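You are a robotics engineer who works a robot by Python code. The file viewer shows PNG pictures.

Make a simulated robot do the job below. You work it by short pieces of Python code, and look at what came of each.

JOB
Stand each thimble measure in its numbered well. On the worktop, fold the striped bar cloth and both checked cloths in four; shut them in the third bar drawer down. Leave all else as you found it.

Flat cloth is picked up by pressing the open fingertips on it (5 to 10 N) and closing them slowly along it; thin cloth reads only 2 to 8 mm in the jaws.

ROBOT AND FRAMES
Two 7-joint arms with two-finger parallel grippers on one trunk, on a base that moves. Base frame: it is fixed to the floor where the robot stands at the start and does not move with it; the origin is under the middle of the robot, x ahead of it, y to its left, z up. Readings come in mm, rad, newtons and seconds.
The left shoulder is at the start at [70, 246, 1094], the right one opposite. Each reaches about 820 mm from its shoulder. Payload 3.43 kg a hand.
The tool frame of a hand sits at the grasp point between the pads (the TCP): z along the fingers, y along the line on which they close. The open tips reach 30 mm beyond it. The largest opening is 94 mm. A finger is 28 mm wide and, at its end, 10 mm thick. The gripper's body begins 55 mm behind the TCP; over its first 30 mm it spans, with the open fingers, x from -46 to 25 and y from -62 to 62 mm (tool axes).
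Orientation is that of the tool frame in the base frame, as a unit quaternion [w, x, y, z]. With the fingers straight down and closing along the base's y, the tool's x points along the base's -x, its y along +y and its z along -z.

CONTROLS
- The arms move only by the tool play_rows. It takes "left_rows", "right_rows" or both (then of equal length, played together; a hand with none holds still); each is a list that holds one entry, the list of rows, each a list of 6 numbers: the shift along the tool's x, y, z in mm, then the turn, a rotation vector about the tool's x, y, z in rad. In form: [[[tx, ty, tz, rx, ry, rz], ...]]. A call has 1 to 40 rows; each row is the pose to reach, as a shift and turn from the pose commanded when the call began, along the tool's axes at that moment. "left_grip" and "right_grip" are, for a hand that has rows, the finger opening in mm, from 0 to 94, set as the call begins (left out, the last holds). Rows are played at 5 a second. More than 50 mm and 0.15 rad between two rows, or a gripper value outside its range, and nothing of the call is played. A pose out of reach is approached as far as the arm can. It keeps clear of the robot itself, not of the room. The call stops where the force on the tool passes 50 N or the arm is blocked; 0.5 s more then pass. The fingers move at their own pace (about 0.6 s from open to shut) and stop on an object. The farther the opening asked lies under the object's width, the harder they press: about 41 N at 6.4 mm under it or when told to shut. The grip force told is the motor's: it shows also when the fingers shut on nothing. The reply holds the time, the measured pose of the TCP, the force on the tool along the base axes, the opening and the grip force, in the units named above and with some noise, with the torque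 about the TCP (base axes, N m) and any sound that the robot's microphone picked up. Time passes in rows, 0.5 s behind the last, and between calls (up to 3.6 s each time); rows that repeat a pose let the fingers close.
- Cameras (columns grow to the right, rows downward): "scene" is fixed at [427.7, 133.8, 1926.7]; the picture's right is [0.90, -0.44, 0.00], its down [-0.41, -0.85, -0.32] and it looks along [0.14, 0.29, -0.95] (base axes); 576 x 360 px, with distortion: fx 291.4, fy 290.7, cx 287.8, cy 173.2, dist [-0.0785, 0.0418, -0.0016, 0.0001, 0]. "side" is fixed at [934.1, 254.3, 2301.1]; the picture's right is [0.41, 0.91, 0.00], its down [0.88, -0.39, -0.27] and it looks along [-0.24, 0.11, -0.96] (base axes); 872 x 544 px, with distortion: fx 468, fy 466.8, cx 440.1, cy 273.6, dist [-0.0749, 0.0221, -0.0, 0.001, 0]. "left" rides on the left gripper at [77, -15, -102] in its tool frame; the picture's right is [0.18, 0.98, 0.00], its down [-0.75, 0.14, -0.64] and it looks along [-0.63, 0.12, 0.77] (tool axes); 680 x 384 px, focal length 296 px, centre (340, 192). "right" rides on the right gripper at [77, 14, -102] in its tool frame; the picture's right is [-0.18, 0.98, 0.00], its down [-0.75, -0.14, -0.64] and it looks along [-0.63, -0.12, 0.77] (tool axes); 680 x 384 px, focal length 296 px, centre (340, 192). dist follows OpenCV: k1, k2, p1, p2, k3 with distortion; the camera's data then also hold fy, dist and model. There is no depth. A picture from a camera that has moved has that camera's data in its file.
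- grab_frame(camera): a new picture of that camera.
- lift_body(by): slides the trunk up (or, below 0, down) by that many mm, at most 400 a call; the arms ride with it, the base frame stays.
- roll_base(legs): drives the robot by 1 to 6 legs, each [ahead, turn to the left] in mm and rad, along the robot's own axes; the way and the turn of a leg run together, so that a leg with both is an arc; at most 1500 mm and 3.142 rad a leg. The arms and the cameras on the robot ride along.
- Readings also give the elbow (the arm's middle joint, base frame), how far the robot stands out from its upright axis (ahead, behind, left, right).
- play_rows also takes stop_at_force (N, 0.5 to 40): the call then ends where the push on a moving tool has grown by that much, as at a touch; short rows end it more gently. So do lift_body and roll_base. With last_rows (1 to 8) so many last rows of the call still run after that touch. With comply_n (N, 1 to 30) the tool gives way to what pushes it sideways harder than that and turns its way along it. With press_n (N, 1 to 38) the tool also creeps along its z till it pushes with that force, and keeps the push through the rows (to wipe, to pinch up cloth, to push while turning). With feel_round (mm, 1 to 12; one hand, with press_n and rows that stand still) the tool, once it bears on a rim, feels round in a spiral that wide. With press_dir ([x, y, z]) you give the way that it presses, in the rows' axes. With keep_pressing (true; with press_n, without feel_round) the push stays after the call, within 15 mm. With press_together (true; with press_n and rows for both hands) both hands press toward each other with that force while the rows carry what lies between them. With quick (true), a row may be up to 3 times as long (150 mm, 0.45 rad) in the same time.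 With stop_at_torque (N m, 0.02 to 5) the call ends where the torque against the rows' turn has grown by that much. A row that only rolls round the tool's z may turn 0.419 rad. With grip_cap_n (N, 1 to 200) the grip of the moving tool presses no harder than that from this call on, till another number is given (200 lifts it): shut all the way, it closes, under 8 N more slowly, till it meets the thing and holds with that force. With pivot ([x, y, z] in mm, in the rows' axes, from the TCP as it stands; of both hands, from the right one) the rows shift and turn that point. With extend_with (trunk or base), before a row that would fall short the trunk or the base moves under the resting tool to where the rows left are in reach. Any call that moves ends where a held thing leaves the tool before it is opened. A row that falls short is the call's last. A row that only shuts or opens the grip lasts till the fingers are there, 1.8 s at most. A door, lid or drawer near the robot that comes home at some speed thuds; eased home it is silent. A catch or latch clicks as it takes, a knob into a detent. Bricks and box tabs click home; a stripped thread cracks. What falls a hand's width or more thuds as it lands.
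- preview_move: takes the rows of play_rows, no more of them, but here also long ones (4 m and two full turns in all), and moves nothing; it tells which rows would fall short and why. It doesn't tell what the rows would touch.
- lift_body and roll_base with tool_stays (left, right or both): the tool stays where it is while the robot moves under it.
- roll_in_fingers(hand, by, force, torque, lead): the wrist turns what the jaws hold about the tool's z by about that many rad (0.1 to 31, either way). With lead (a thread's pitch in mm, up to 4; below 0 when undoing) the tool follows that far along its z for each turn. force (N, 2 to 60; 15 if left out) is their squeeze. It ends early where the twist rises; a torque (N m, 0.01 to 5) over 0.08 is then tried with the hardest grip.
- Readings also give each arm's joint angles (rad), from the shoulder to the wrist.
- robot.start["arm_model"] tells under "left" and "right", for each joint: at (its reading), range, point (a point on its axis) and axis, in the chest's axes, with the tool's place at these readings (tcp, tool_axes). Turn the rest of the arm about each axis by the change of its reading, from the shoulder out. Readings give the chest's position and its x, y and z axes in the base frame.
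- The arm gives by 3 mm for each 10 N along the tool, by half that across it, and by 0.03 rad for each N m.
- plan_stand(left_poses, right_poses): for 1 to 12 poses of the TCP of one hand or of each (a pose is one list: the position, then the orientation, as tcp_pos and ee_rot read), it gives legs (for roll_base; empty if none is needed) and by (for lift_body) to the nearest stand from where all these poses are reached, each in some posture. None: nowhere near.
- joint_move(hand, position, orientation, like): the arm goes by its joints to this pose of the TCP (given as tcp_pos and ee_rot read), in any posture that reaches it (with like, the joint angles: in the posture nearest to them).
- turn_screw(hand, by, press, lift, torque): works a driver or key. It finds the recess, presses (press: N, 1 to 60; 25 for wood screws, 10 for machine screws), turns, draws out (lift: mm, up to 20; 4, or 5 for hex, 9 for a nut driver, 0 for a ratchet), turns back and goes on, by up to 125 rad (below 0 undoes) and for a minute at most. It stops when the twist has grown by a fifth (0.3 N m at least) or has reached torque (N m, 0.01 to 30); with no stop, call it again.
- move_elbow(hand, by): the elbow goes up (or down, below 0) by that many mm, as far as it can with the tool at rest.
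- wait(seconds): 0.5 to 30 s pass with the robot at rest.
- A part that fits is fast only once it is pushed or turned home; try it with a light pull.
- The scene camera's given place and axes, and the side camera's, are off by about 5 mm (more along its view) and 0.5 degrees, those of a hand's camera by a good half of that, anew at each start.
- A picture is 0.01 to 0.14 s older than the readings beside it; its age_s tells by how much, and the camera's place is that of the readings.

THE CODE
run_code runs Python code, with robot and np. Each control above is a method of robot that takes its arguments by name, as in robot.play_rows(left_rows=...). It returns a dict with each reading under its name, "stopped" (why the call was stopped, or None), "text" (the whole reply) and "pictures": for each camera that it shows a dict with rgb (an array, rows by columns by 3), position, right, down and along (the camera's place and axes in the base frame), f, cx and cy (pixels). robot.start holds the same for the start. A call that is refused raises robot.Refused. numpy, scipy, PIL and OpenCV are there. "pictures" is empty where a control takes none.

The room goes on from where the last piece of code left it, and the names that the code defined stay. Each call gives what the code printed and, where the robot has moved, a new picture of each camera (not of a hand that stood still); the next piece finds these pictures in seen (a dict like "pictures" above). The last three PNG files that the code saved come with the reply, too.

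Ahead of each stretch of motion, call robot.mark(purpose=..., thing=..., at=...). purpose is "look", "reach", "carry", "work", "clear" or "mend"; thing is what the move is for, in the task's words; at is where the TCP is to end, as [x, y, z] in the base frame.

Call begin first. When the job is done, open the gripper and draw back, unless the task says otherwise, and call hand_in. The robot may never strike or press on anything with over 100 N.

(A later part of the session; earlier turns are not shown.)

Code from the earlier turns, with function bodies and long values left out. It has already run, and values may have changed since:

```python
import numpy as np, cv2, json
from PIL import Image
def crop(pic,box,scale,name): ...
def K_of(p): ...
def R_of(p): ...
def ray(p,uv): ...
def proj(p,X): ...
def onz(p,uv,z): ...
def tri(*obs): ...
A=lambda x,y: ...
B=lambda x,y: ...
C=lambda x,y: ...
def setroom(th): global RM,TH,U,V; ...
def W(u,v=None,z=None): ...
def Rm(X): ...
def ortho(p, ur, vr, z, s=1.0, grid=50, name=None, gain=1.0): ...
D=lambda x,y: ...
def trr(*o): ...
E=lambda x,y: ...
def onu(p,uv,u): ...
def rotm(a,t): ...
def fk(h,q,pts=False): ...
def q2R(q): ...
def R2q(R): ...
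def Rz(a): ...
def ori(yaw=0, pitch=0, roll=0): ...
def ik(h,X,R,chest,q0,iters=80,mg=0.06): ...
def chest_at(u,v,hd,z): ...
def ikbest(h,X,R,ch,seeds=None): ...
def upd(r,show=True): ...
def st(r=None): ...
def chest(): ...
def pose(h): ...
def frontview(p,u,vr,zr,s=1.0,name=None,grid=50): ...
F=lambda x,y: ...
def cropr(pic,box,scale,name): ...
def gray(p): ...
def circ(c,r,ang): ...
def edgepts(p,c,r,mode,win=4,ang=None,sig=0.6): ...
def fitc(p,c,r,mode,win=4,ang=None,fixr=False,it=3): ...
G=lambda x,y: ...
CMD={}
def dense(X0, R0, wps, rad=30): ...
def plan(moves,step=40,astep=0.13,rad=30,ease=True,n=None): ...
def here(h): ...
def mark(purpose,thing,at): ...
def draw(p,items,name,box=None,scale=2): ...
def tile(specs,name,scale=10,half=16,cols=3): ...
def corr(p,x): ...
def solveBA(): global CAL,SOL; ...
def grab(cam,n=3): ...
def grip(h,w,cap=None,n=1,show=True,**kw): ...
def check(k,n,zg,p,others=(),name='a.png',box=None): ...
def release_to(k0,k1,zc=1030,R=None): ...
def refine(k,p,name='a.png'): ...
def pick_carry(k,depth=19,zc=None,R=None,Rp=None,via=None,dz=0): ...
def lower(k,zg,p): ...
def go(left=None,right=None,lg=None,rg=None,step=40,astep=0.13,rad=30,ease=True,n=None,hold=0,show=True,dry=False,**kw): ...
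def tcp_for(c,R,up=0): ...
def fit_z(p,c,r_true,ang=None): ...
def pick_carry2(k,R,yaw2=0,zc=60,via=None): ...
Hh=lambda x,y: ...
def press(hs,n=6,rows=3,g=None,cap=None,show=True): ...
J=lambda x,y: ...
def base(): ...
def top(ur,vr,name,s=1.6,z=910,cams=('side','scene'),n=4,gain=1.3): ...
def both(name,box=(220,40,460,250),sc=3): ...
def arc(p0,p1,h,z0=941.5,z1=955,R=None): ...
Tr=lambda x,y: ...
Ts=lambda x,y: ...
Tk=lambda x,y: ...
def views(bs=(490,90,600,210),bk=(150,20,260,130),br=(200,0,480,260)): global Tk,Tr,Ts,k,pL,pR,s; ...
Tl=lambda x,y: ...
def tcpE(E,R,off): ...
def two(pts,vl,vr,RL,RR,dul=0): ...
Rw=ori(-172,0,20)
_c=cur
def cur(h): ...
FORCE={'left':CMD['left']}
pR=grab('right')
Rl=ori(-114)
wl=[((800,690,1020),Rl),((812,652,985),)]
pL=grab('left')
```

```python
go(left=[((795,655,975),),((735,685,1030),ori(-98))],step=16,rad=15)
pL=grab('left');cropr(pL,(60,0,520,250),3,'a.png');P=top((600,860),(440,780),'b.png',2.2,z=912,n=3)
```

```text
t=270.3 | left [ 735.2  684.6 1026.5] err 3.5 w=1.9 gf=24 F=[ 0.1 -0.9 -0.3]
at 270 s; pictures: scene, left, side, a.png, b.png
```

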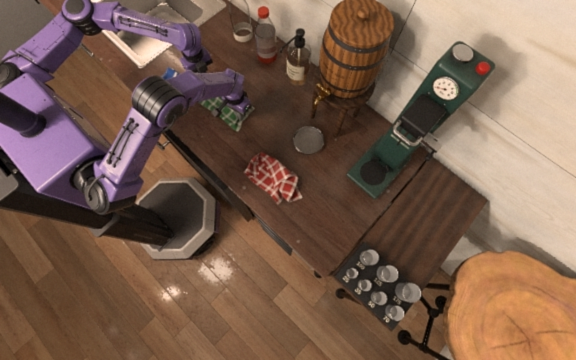

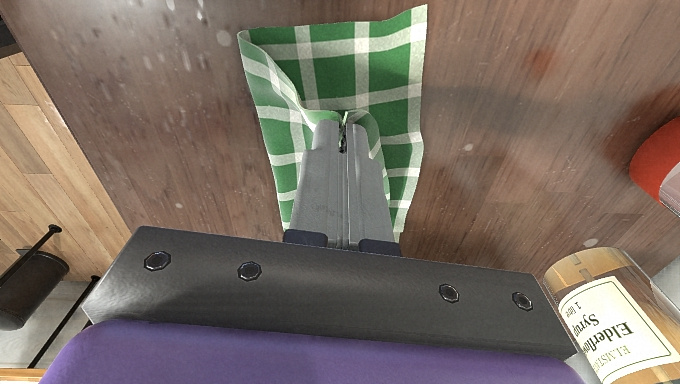

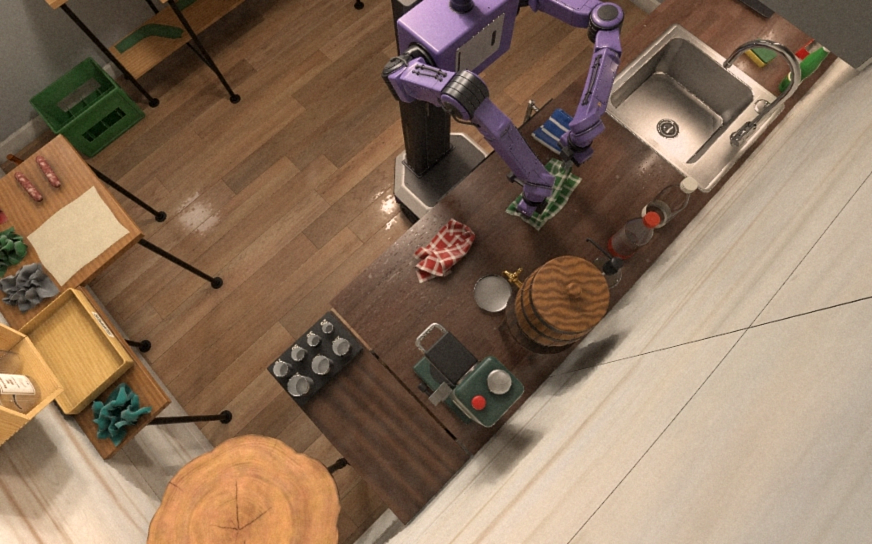

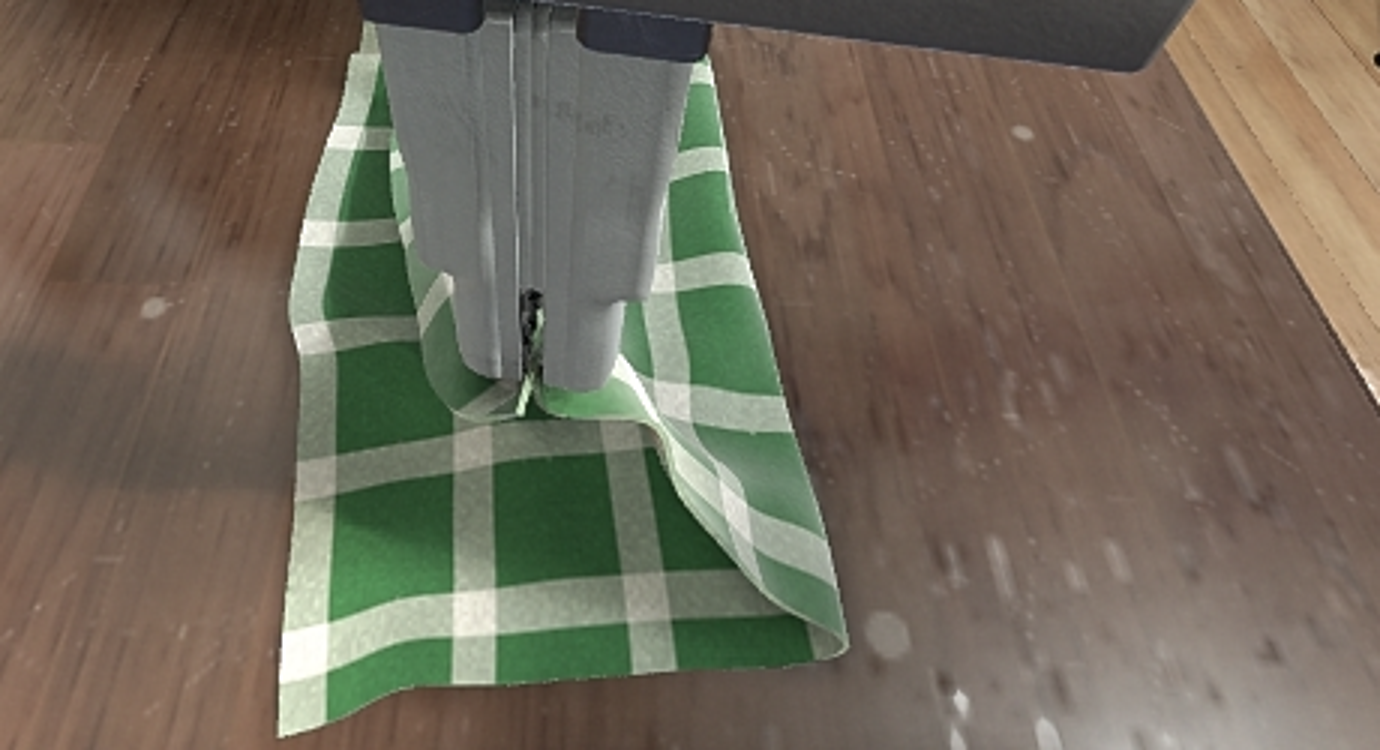

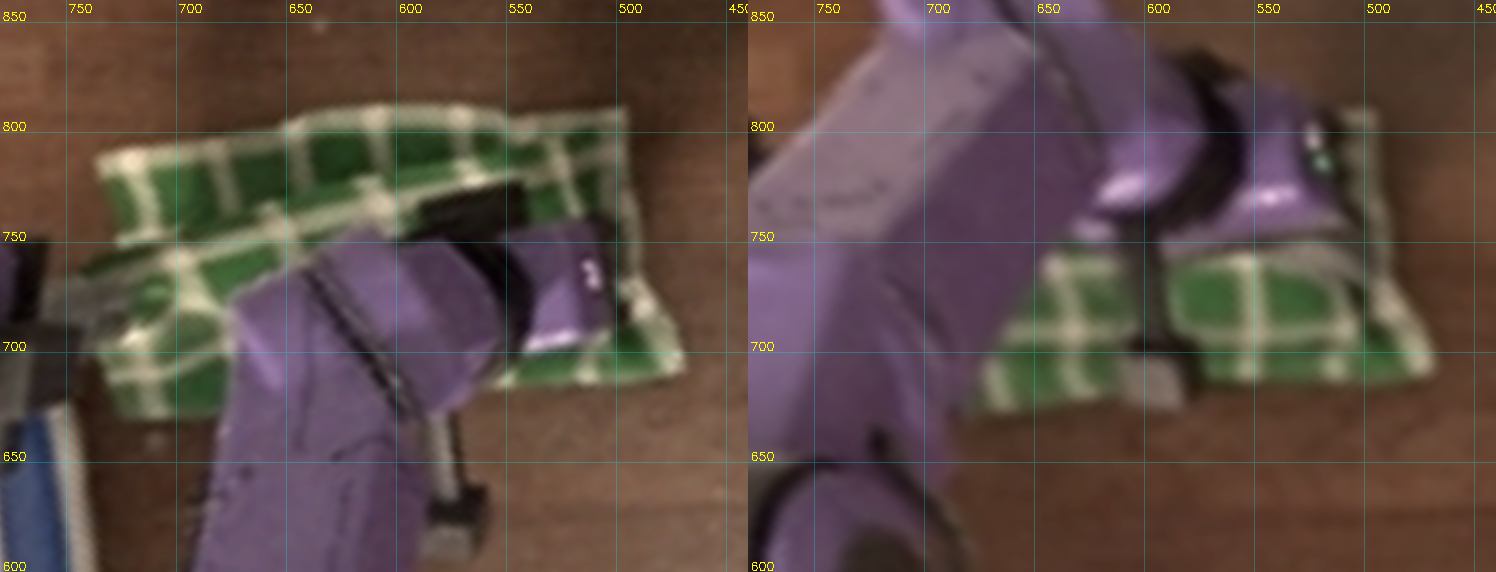

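```python
import inspect, time, datetime
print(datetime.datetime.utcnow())
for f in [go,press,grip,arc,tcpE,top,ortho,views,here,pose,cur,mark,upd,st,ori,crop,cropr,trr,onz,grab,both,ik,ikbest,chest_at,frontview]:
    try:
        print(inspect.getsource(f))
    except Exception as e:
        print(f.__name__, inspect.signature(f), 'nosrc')
st()
top((520,880),(60,940),'t.png',1.2,910,2)
```

```text
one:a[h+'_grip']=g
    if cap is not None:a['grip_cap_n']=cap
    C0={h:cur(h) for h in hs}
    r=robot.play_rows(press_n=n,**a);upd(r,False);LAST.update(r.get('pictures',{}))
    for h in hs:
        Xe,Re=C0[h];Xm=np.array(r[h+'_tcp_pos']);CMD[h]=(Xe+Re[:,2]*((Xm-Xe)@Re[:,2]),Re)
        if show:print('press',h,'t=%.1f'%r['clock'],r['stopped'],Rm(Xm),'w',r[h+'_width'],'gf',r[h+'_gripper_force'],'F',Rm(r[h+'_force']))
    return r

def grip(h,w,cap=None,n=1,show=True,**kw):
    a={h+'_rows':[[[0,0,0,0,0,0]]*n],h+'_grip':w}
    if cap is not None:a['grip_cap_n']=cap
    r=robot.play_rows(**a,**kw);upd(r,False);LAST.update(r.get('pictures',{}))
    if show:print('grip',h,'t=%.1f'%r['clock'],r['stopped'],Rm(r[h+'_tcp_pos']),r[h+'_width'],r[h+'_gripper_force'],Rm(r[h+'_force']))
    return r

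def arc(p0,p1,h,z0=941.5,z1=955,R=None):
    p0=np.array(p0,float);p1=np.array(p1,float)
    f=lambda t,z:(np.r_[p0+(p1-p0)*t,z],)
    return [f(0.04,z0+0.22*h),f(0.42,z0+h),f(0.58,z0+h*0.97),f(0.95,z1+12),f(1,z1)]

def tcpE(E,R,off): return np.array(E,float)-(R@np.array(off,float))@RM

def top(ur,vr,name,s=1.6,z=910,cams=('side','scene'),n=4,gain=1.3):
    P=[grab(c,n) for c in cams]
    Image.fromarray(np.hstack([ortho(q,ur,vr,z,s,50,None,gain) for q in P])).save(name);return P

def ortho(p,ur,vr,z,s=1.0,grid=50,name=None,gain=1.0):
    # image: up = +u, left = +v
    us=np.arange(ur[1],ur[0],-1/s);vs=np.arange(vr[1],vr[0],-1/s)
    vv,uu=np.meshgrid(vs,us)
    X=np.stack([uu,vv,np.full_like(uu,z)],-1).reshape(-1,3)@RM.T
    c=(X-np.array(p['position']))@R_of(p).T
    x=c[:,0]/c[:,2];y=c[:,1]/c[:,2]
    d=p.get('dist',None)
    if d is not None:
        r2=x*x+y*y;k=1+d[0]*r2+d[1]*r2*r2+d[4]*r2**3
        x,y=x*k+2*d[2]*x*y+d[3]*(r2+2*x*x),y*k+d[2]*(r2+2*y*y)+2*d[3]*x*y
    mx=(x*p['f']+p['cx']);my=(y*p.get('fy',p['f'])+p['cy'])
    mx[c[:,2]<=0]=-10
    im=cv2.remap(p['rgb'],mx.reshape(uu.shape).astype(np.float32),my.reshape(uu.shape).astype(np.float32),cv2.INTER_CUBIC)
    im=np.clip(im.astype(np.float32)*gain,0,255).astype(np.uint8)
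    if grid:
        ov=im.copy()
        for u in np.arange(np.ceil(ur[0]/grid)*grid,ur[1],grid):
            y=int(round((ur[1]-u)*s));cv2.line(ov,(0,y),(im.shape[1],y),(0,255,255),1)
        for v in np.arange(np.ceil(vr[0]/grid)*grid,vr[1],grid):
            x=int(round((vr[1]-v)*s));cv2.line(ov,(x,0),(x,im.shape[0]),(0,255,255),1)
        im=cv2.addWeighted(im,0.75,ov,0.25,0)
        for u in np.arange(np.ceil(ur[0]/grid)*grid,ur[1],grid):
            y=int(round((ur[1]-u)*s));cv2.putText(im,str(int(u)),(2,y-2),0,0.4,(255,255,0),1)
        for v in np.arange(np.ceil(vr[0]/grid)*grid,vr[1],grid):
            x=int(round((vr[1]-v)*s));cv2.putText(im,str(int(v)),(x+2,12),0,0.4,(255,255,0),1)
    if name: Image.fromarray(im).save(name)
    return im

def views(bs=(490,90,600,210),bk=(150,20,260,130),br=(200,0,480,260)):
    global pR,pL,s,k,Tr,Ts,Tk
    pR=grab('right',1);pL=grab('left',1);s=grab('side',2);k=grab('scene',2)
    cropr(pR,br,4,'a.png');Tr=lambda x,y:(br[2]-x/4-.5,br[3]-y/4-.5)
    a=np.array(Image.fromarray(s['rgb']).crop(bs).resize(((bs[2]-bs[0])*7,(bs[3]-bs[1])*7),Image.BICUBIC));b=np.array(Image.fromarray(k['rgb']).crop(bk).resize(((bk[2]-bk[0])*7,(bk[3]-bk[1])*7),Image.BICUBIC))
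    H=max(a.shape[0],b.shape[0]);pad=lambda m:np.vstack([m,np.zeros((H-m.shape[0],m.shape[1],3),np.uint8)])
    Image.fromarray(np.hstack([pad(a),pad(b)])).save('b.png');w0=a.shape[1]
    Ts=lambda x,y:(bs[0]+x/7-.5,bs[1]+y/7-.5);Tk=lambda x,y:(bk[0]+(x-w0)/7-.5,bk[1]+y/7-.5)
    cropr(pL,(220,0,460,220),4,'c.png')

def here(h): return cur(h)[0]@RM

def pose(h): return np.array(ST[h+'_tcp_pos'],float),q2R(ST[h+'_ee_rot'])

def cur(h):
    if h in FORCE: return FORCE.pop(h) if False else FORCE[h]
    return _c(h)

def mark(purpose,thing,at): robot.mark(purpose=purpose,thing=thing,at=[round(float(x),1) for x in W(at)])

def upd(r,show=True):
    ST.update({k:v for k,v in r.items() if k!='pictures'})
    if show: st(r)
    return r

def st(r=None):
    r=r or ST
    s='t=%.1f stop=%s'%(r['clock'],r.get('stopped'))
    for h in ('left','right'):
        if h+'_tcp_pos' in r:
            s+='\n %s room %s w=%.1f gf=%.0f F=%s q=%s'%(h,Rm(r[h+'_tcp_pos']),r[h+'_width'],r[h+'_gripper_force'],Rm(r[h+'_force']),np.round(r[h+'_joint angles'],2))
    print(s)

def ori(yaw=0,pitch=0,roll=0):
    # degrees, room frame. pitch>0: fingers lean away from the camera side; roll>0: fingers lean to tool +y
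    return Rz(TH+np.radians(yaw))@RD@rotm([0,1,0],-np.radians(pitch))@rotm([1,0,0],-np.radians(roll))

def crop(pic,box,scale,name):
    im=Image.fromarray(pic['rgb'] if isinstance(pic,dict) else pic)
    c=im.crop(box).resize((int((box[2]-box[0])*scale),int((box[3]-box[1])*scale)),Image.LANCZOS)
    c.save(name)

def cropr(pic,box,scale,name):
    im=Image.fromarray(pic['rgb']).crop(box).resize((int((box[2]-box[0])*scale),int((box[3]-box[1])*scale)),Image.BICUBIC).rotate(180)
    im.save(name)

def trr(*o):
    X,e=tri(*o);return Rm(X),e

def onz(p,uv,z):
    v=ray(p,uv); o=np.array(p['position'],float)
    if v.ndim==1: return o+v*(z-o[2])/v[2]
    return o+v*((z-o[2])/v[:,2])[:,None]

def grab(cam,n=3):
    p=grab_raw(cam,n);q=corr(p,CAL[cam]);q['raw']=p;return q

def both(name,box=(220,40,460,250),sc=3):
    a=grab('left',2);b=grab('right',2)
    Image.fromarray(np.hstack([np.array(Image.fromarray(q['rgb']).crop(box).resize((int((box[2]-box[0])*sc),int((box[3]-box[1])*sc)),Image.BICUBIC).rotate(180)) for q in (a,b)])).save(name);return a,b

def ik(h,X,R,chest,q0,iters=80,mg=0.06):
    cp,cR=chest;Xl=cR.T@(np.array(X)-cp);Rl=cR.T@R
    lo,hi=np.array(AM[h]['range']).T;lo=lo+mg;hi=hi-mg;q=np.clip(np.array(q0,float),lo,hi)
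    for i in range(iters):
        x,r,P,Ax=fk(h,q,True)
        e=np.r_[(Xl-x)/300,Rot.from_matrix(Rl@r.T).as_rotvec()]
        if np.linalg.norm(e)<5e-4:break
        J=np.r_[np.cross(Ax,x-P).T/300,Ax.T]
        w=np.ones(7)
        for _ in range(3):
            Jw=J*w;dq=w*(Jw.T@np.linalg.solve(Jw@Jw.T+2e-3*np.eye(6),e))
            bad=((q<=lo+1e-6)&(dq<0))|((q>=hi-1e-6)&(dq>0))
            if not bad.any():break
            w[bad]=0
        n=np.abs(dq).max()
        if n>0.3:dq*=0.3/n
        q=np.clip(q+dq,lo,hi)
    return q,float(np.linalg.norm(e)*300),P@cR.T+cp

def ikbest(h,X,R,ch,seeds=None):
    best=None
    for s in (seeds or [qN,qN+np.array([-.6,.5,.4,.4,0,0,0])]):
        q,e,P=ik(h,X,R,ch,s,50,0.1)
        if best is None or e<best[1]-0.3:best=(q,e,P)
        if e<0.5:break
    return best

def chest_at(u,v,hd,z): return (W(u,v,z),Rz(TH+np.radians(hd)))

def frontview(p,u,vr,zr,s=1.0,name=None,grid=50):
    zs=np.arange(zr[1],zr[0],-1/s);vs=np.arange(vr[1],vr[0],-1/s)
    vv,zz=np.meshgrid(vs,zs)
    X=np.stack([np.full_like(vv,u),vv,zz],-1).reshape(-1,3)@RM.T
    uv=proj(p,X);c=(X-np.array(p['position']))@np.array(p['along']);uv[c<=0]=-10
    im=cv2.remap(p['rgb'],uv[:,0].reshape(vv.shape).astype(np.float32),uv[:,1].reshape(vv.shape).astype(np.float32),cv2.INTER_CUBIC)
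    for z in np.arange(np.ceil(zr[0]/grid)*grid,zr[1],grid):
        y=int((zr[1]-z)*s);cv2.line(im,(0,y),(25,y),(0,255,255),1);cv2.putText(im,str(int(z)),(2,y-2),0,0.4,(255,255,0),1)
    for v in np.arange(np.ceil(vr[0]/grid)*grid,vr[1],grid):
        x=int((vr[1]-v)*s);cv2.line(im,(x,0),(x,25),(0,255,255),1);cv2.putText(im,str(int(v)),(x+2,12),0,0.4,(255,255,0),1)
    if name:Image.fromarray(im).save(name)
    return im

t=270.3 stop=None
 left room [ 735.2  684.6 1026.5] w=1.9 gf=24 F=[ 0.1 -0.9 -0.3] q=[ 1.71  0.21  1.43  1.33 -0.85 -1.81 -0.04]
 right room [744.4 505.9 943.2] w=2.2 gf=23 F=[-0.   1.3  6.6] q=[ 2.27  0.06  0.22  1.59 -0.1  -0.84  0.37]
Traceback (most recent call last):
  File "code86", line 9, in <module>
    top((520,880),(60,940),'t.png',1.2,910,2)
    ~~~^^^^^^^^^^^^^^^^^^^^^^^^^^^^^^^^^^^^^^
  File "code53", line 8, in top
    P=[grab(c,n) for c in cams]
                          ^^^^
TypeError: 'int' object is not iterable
at 270 s; pictures: none, as the robot has not moved
```

```python
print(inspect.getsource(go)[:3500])
top((520,880),(420,940),'t.png',1.8,910)
pL=grab('left',2);pR=grab('right',2)
Image.fromarray(np.hstack([pL['rgb'],pR['rgb']])[::-1,::-1]).resize((2040,576)).save('h.png')
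```

```text
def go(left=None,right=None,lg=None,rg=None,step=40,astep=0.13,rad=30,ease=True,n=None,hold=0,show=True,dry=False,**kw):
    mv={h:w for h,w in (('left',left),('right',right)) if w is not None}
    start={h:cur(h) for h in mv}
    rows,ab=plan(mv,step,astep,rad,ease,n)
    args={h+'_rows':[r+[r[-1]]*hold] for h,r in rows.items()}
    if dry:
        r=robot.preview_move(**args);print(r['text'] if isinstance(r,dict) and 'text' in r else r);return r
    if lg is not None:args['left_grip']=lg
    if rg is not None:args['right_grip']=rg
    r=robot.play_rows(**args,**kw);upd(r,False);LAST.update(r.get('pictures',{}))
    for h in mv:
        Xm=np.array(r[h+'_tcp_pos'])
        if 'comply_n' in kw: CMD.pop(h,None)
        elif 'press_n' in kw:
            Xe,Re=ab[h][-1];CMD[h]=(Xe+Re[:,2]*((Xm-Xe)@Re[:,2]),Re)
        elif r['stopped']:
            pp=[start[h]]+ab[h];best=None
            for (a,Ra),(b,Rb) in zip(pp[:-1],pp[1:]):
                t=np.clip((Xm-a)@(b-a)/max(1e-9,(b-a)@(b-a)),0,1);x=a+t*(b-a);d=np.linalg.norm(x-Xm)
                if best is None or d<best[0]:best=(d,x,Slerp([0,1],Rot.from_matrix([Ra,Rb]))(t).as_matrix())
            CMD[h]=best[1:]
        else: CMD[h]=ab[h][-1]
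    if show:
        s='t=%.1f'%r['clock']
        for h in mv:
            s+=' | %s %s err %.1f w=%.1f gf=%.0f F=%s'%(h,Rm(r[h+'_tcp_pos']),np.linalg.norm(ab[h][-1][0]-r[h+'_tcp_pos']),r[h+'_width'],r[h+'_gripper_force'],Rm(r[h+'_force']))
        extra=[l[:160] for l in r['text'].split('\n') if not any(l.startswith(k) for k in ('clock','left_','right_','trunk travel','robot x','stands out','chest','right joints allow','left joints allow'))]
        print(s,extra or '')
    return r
at 270 s; pictures: t.png
```

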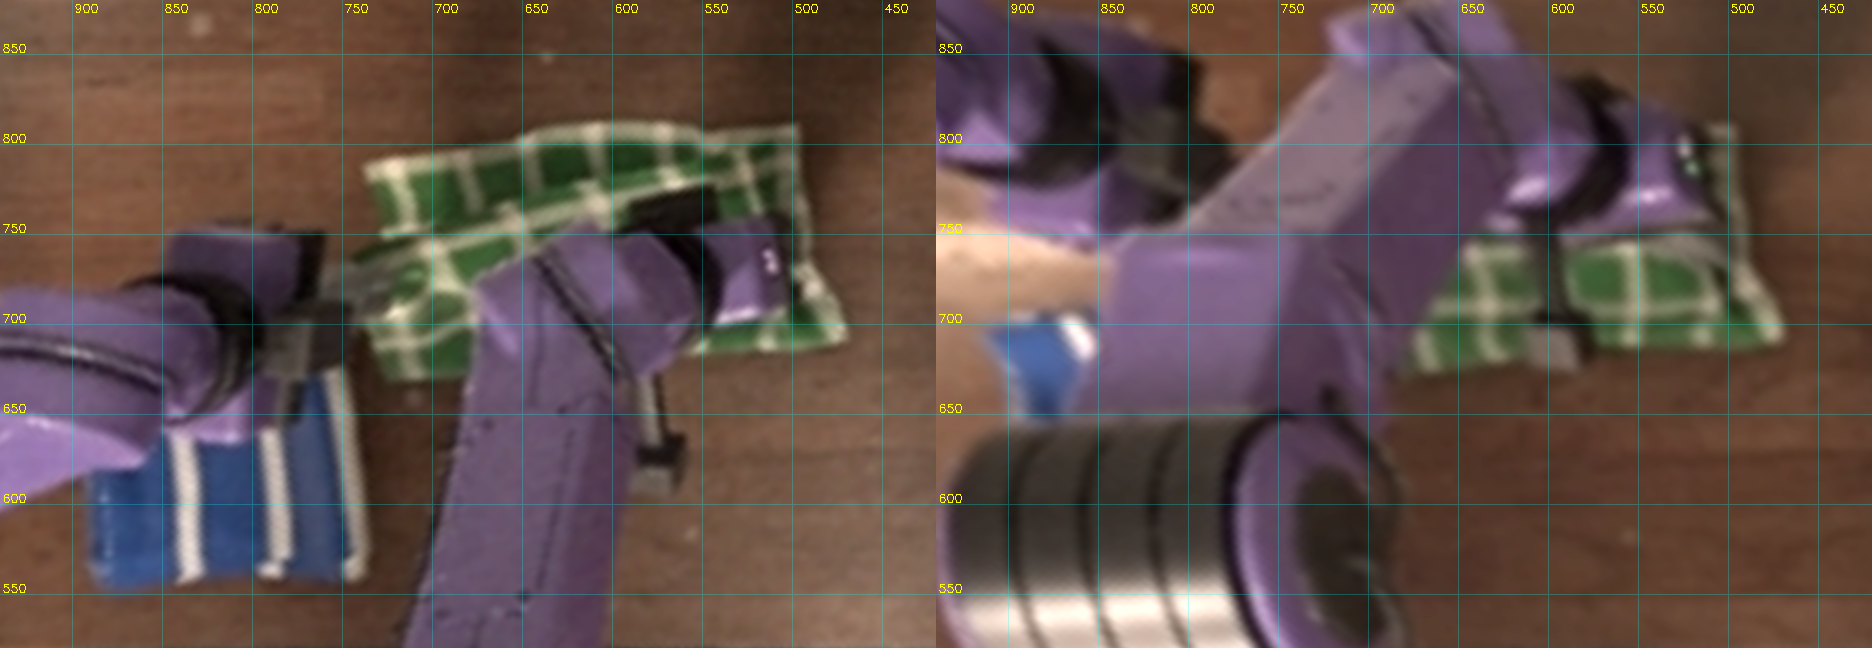

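```python
import os
print(os.getcwd())
Image.fromarray(np.ascontiguousarray(pL['rgb'][::-1,::-1])).resize((1360,768),Image.BICUBIC).save('a.png')
Image.fromarray(np.ascontiguousarray(pR['rgb'][::-1,::-1])).resize((1360,768),Image.BICUBIC).save('b.png')
```

```text
/workdir/runs/start0
at 270 s; pictures: a.png, b.png
```

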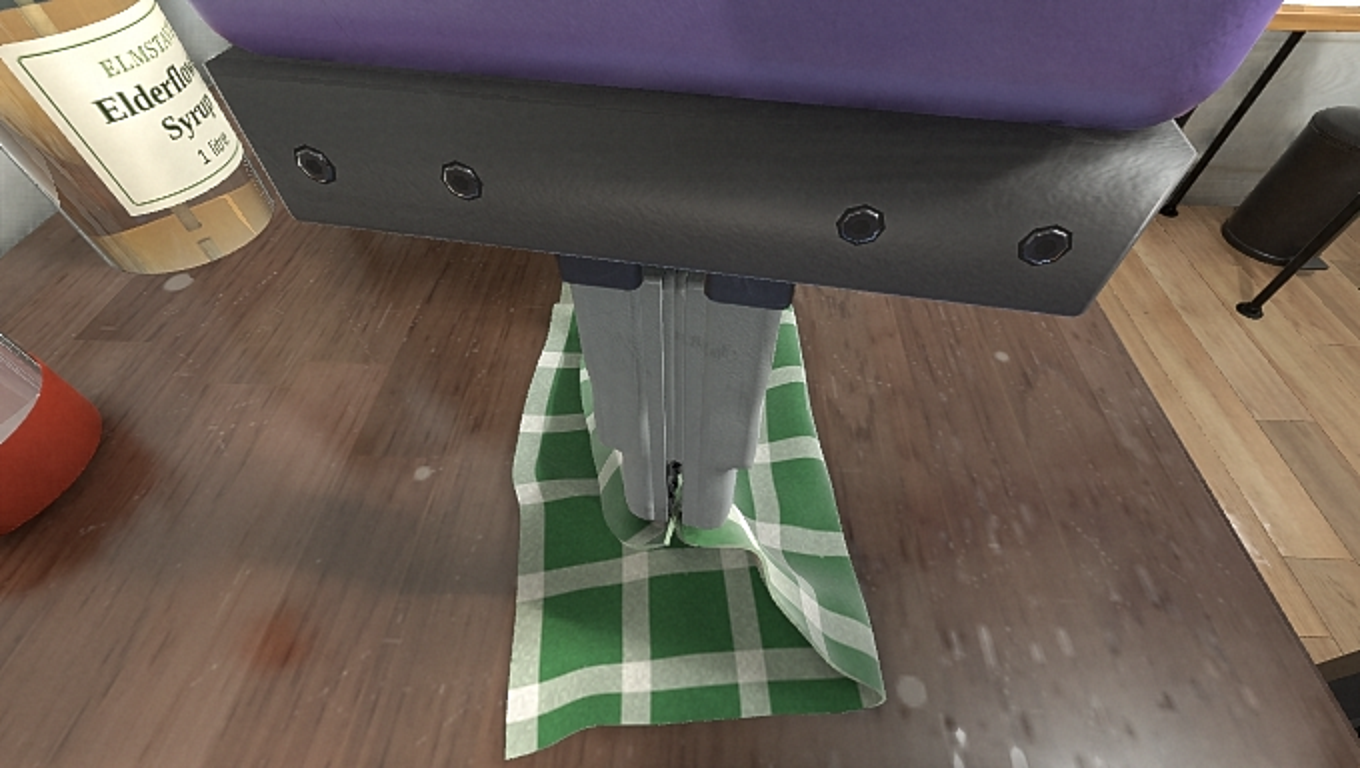

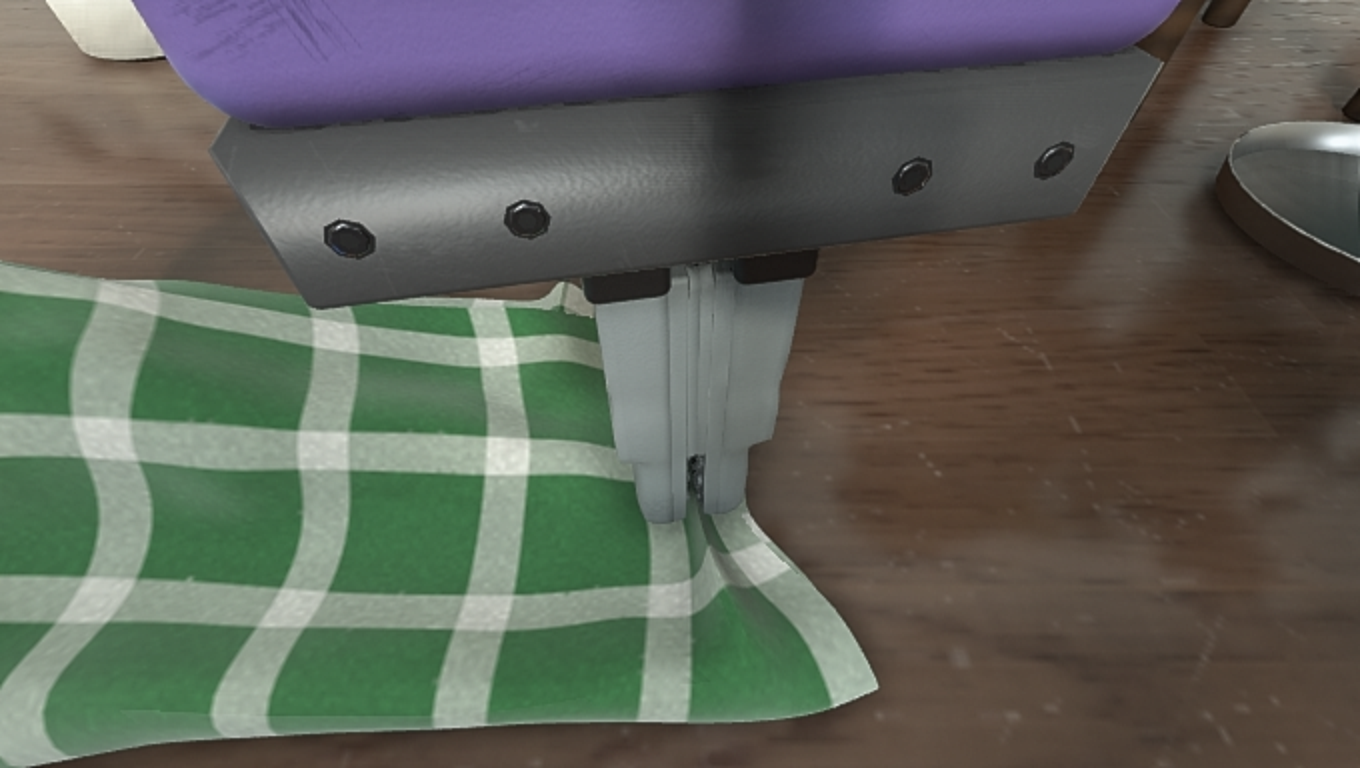

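```python
mark('mend','green checked cloth',(766,718,953))
r=go(left=[((752,704,1000),ori(-92)),((763,715,968),ori(-87)),((766,718,953),ori(-85))],step=22)
top((620,880),(420,820),'t.png',2.2,910)
pL=grab('left',2)
Image.fromarray(np.ascontiguousarray(pL['rgb'][::-1,::-1])).resize((1360,768),Image.BICUBIC).save('a.png')
```

```text
t=272.2 | left [766.4 718.  949.2] err 3.8 w=1.9 gf=24 F=[-0.1 -1.6  0.6]
at 272 s; pictures: scene, left, side, t.png, a.png
```

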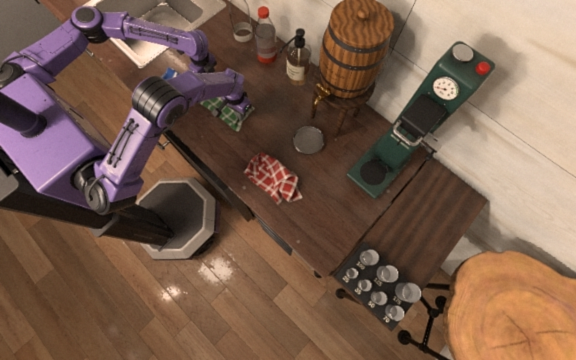

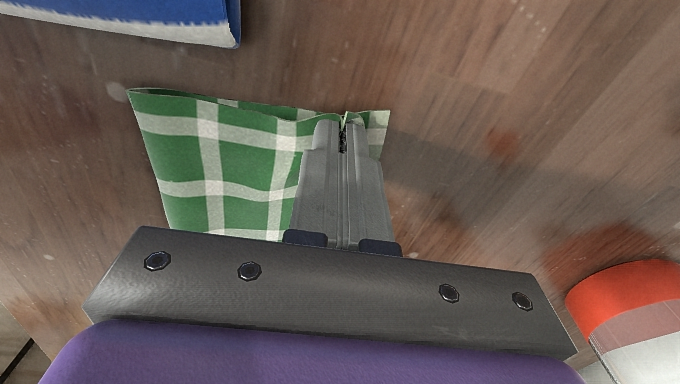

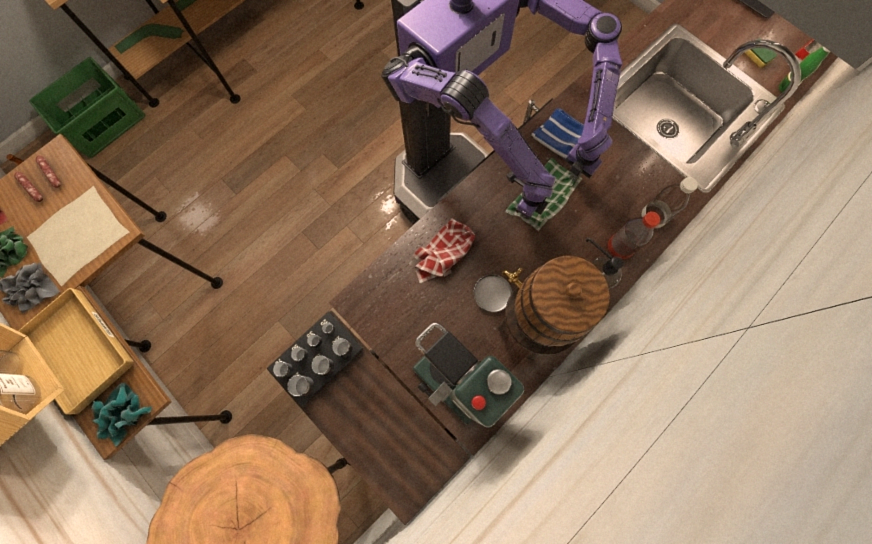

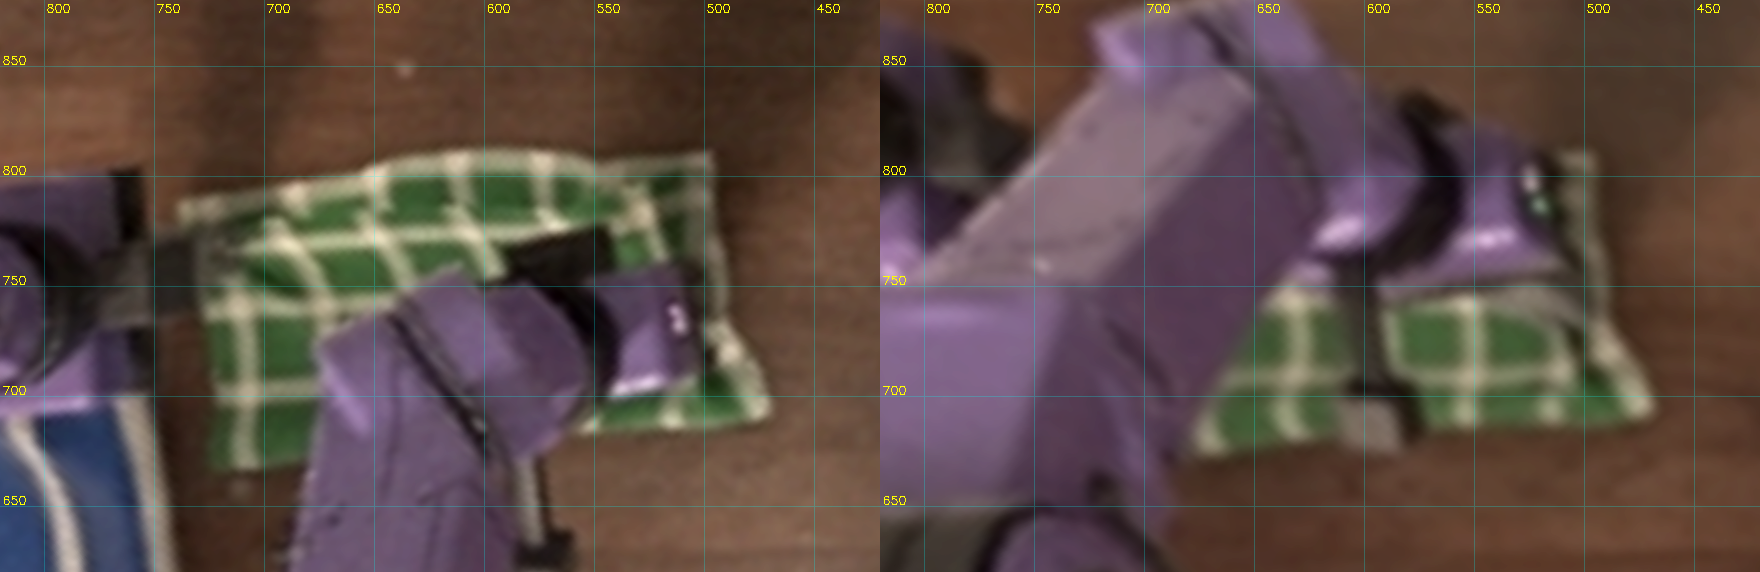

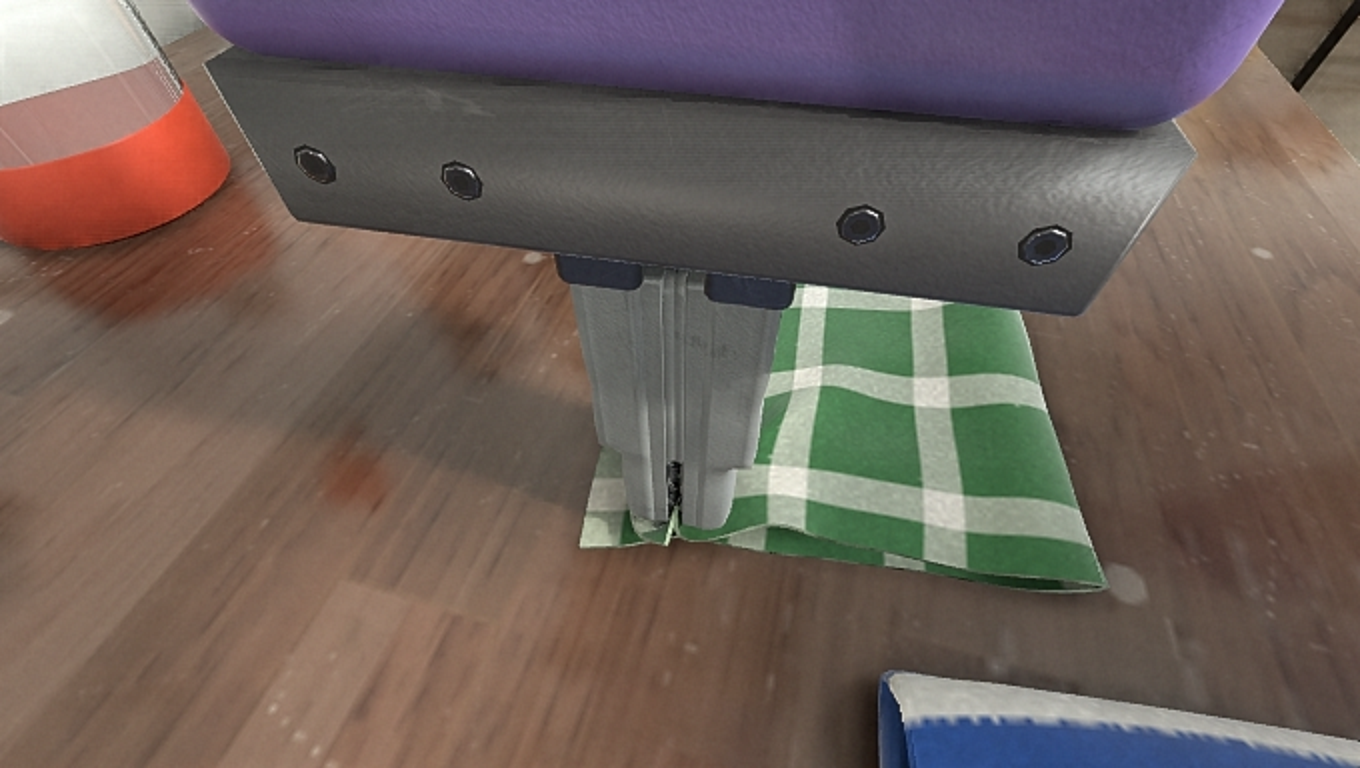

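```python
mark('clear','green checked cloth',(700,860,1080))
r=go(left=[((769,718,955),ori(-85))],lg=46,hold=2)
r=go(left=[((770,720,985),ori(-85)),((745,780,1060),ori(-85)),((700,860,1090),ori(-85))],step=40)
top((620,880),(420,820),'t.png',2.2,910)
pL=grab('left',2)
Image.fromarray(np.ascontiguousarray(pL['rgb'][::-1,::-1])).resize((1360,768),Image.BICUBIC).save('a.png')
```

```text
t=272.9 | left [769.2 717.8 951.5] err 3.5 w=45.4 gf=0 F=[ 0.3 -0.1 -0.5] 
t=274.9 | left [ 699.8  859.9 1086.3] err 3.7 w=45.4 gf=0 F=[-0.5 -1.2  0. ]
at 275 s; pictures: scene, left, side, t.png, a.png
```

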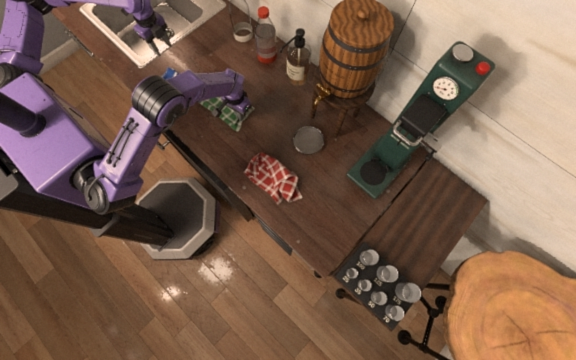

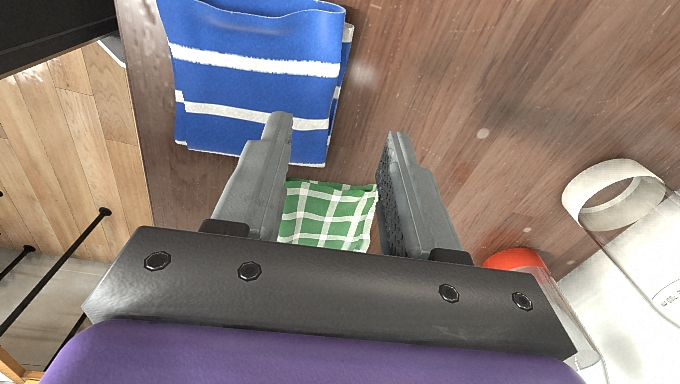

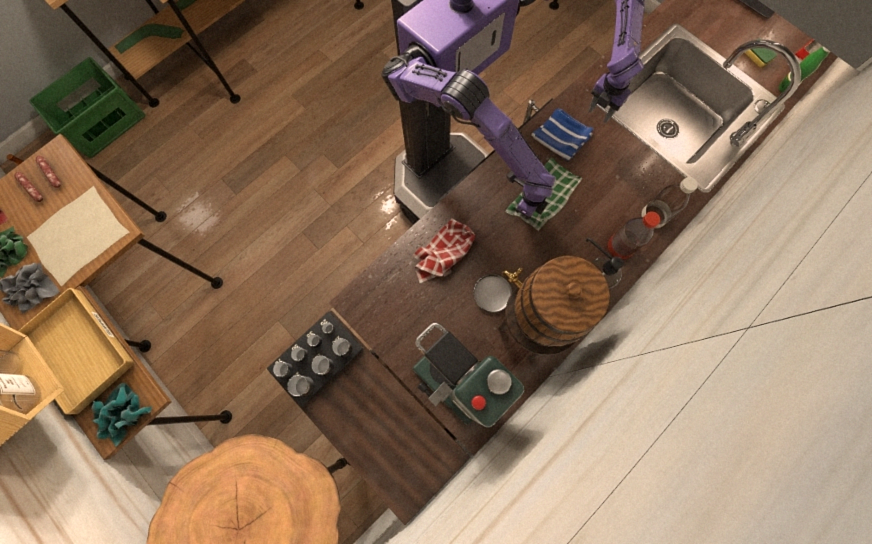

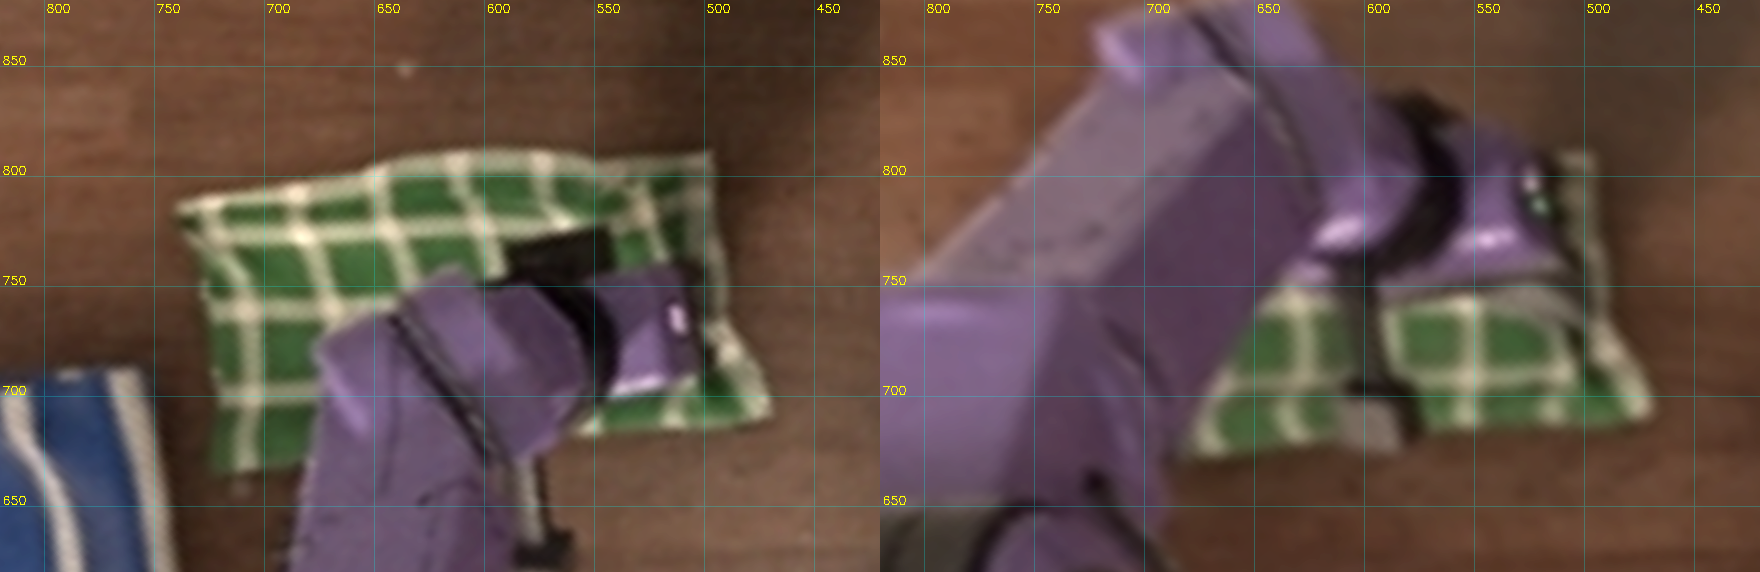

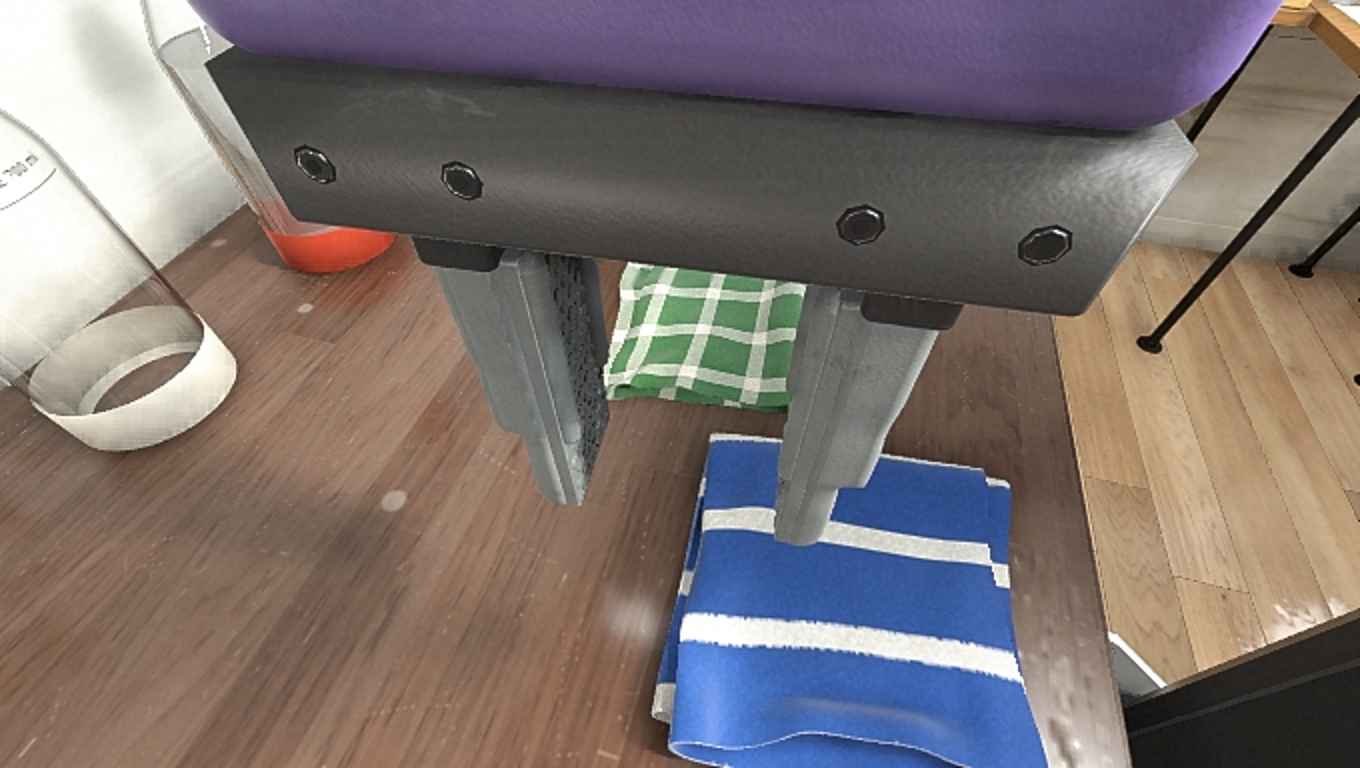

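```python
CMD['right']=(pose('right')[0],ori(11))
mark('reach','green checked cloth',(746,520,955))
r=go(right=[((744,504,952),ori(11))],rg=44,hold=2)
r=go(right=[((745,512,962),ori(9)),((746,520,962),ori(8))])
top((620,880),(420,820),'t.png',2.2,910)
pR=grab('right',2)
Image.fromarray(np.ascontiguousarray(pR['rgb'][::-1,::-1])).resize((1360,768),Image.BICUBIC).save('a.png')
ortho(pR,(660,830),(440,640),910,4,20,'b.png');
```

```text
t=275.7 | right [743.1 503.  948.8] err 3.5 w=44.2 gf=0 F=[0.2 1.  0.3] 
t=276.5 | right [745.3 519.3 958.3] err 3.8 w=44.2 gf=0 F=[ 0.6  0.5 -0.2]
at 277 s; pictures: scene, right, side, t.png, a.png, b.png
```

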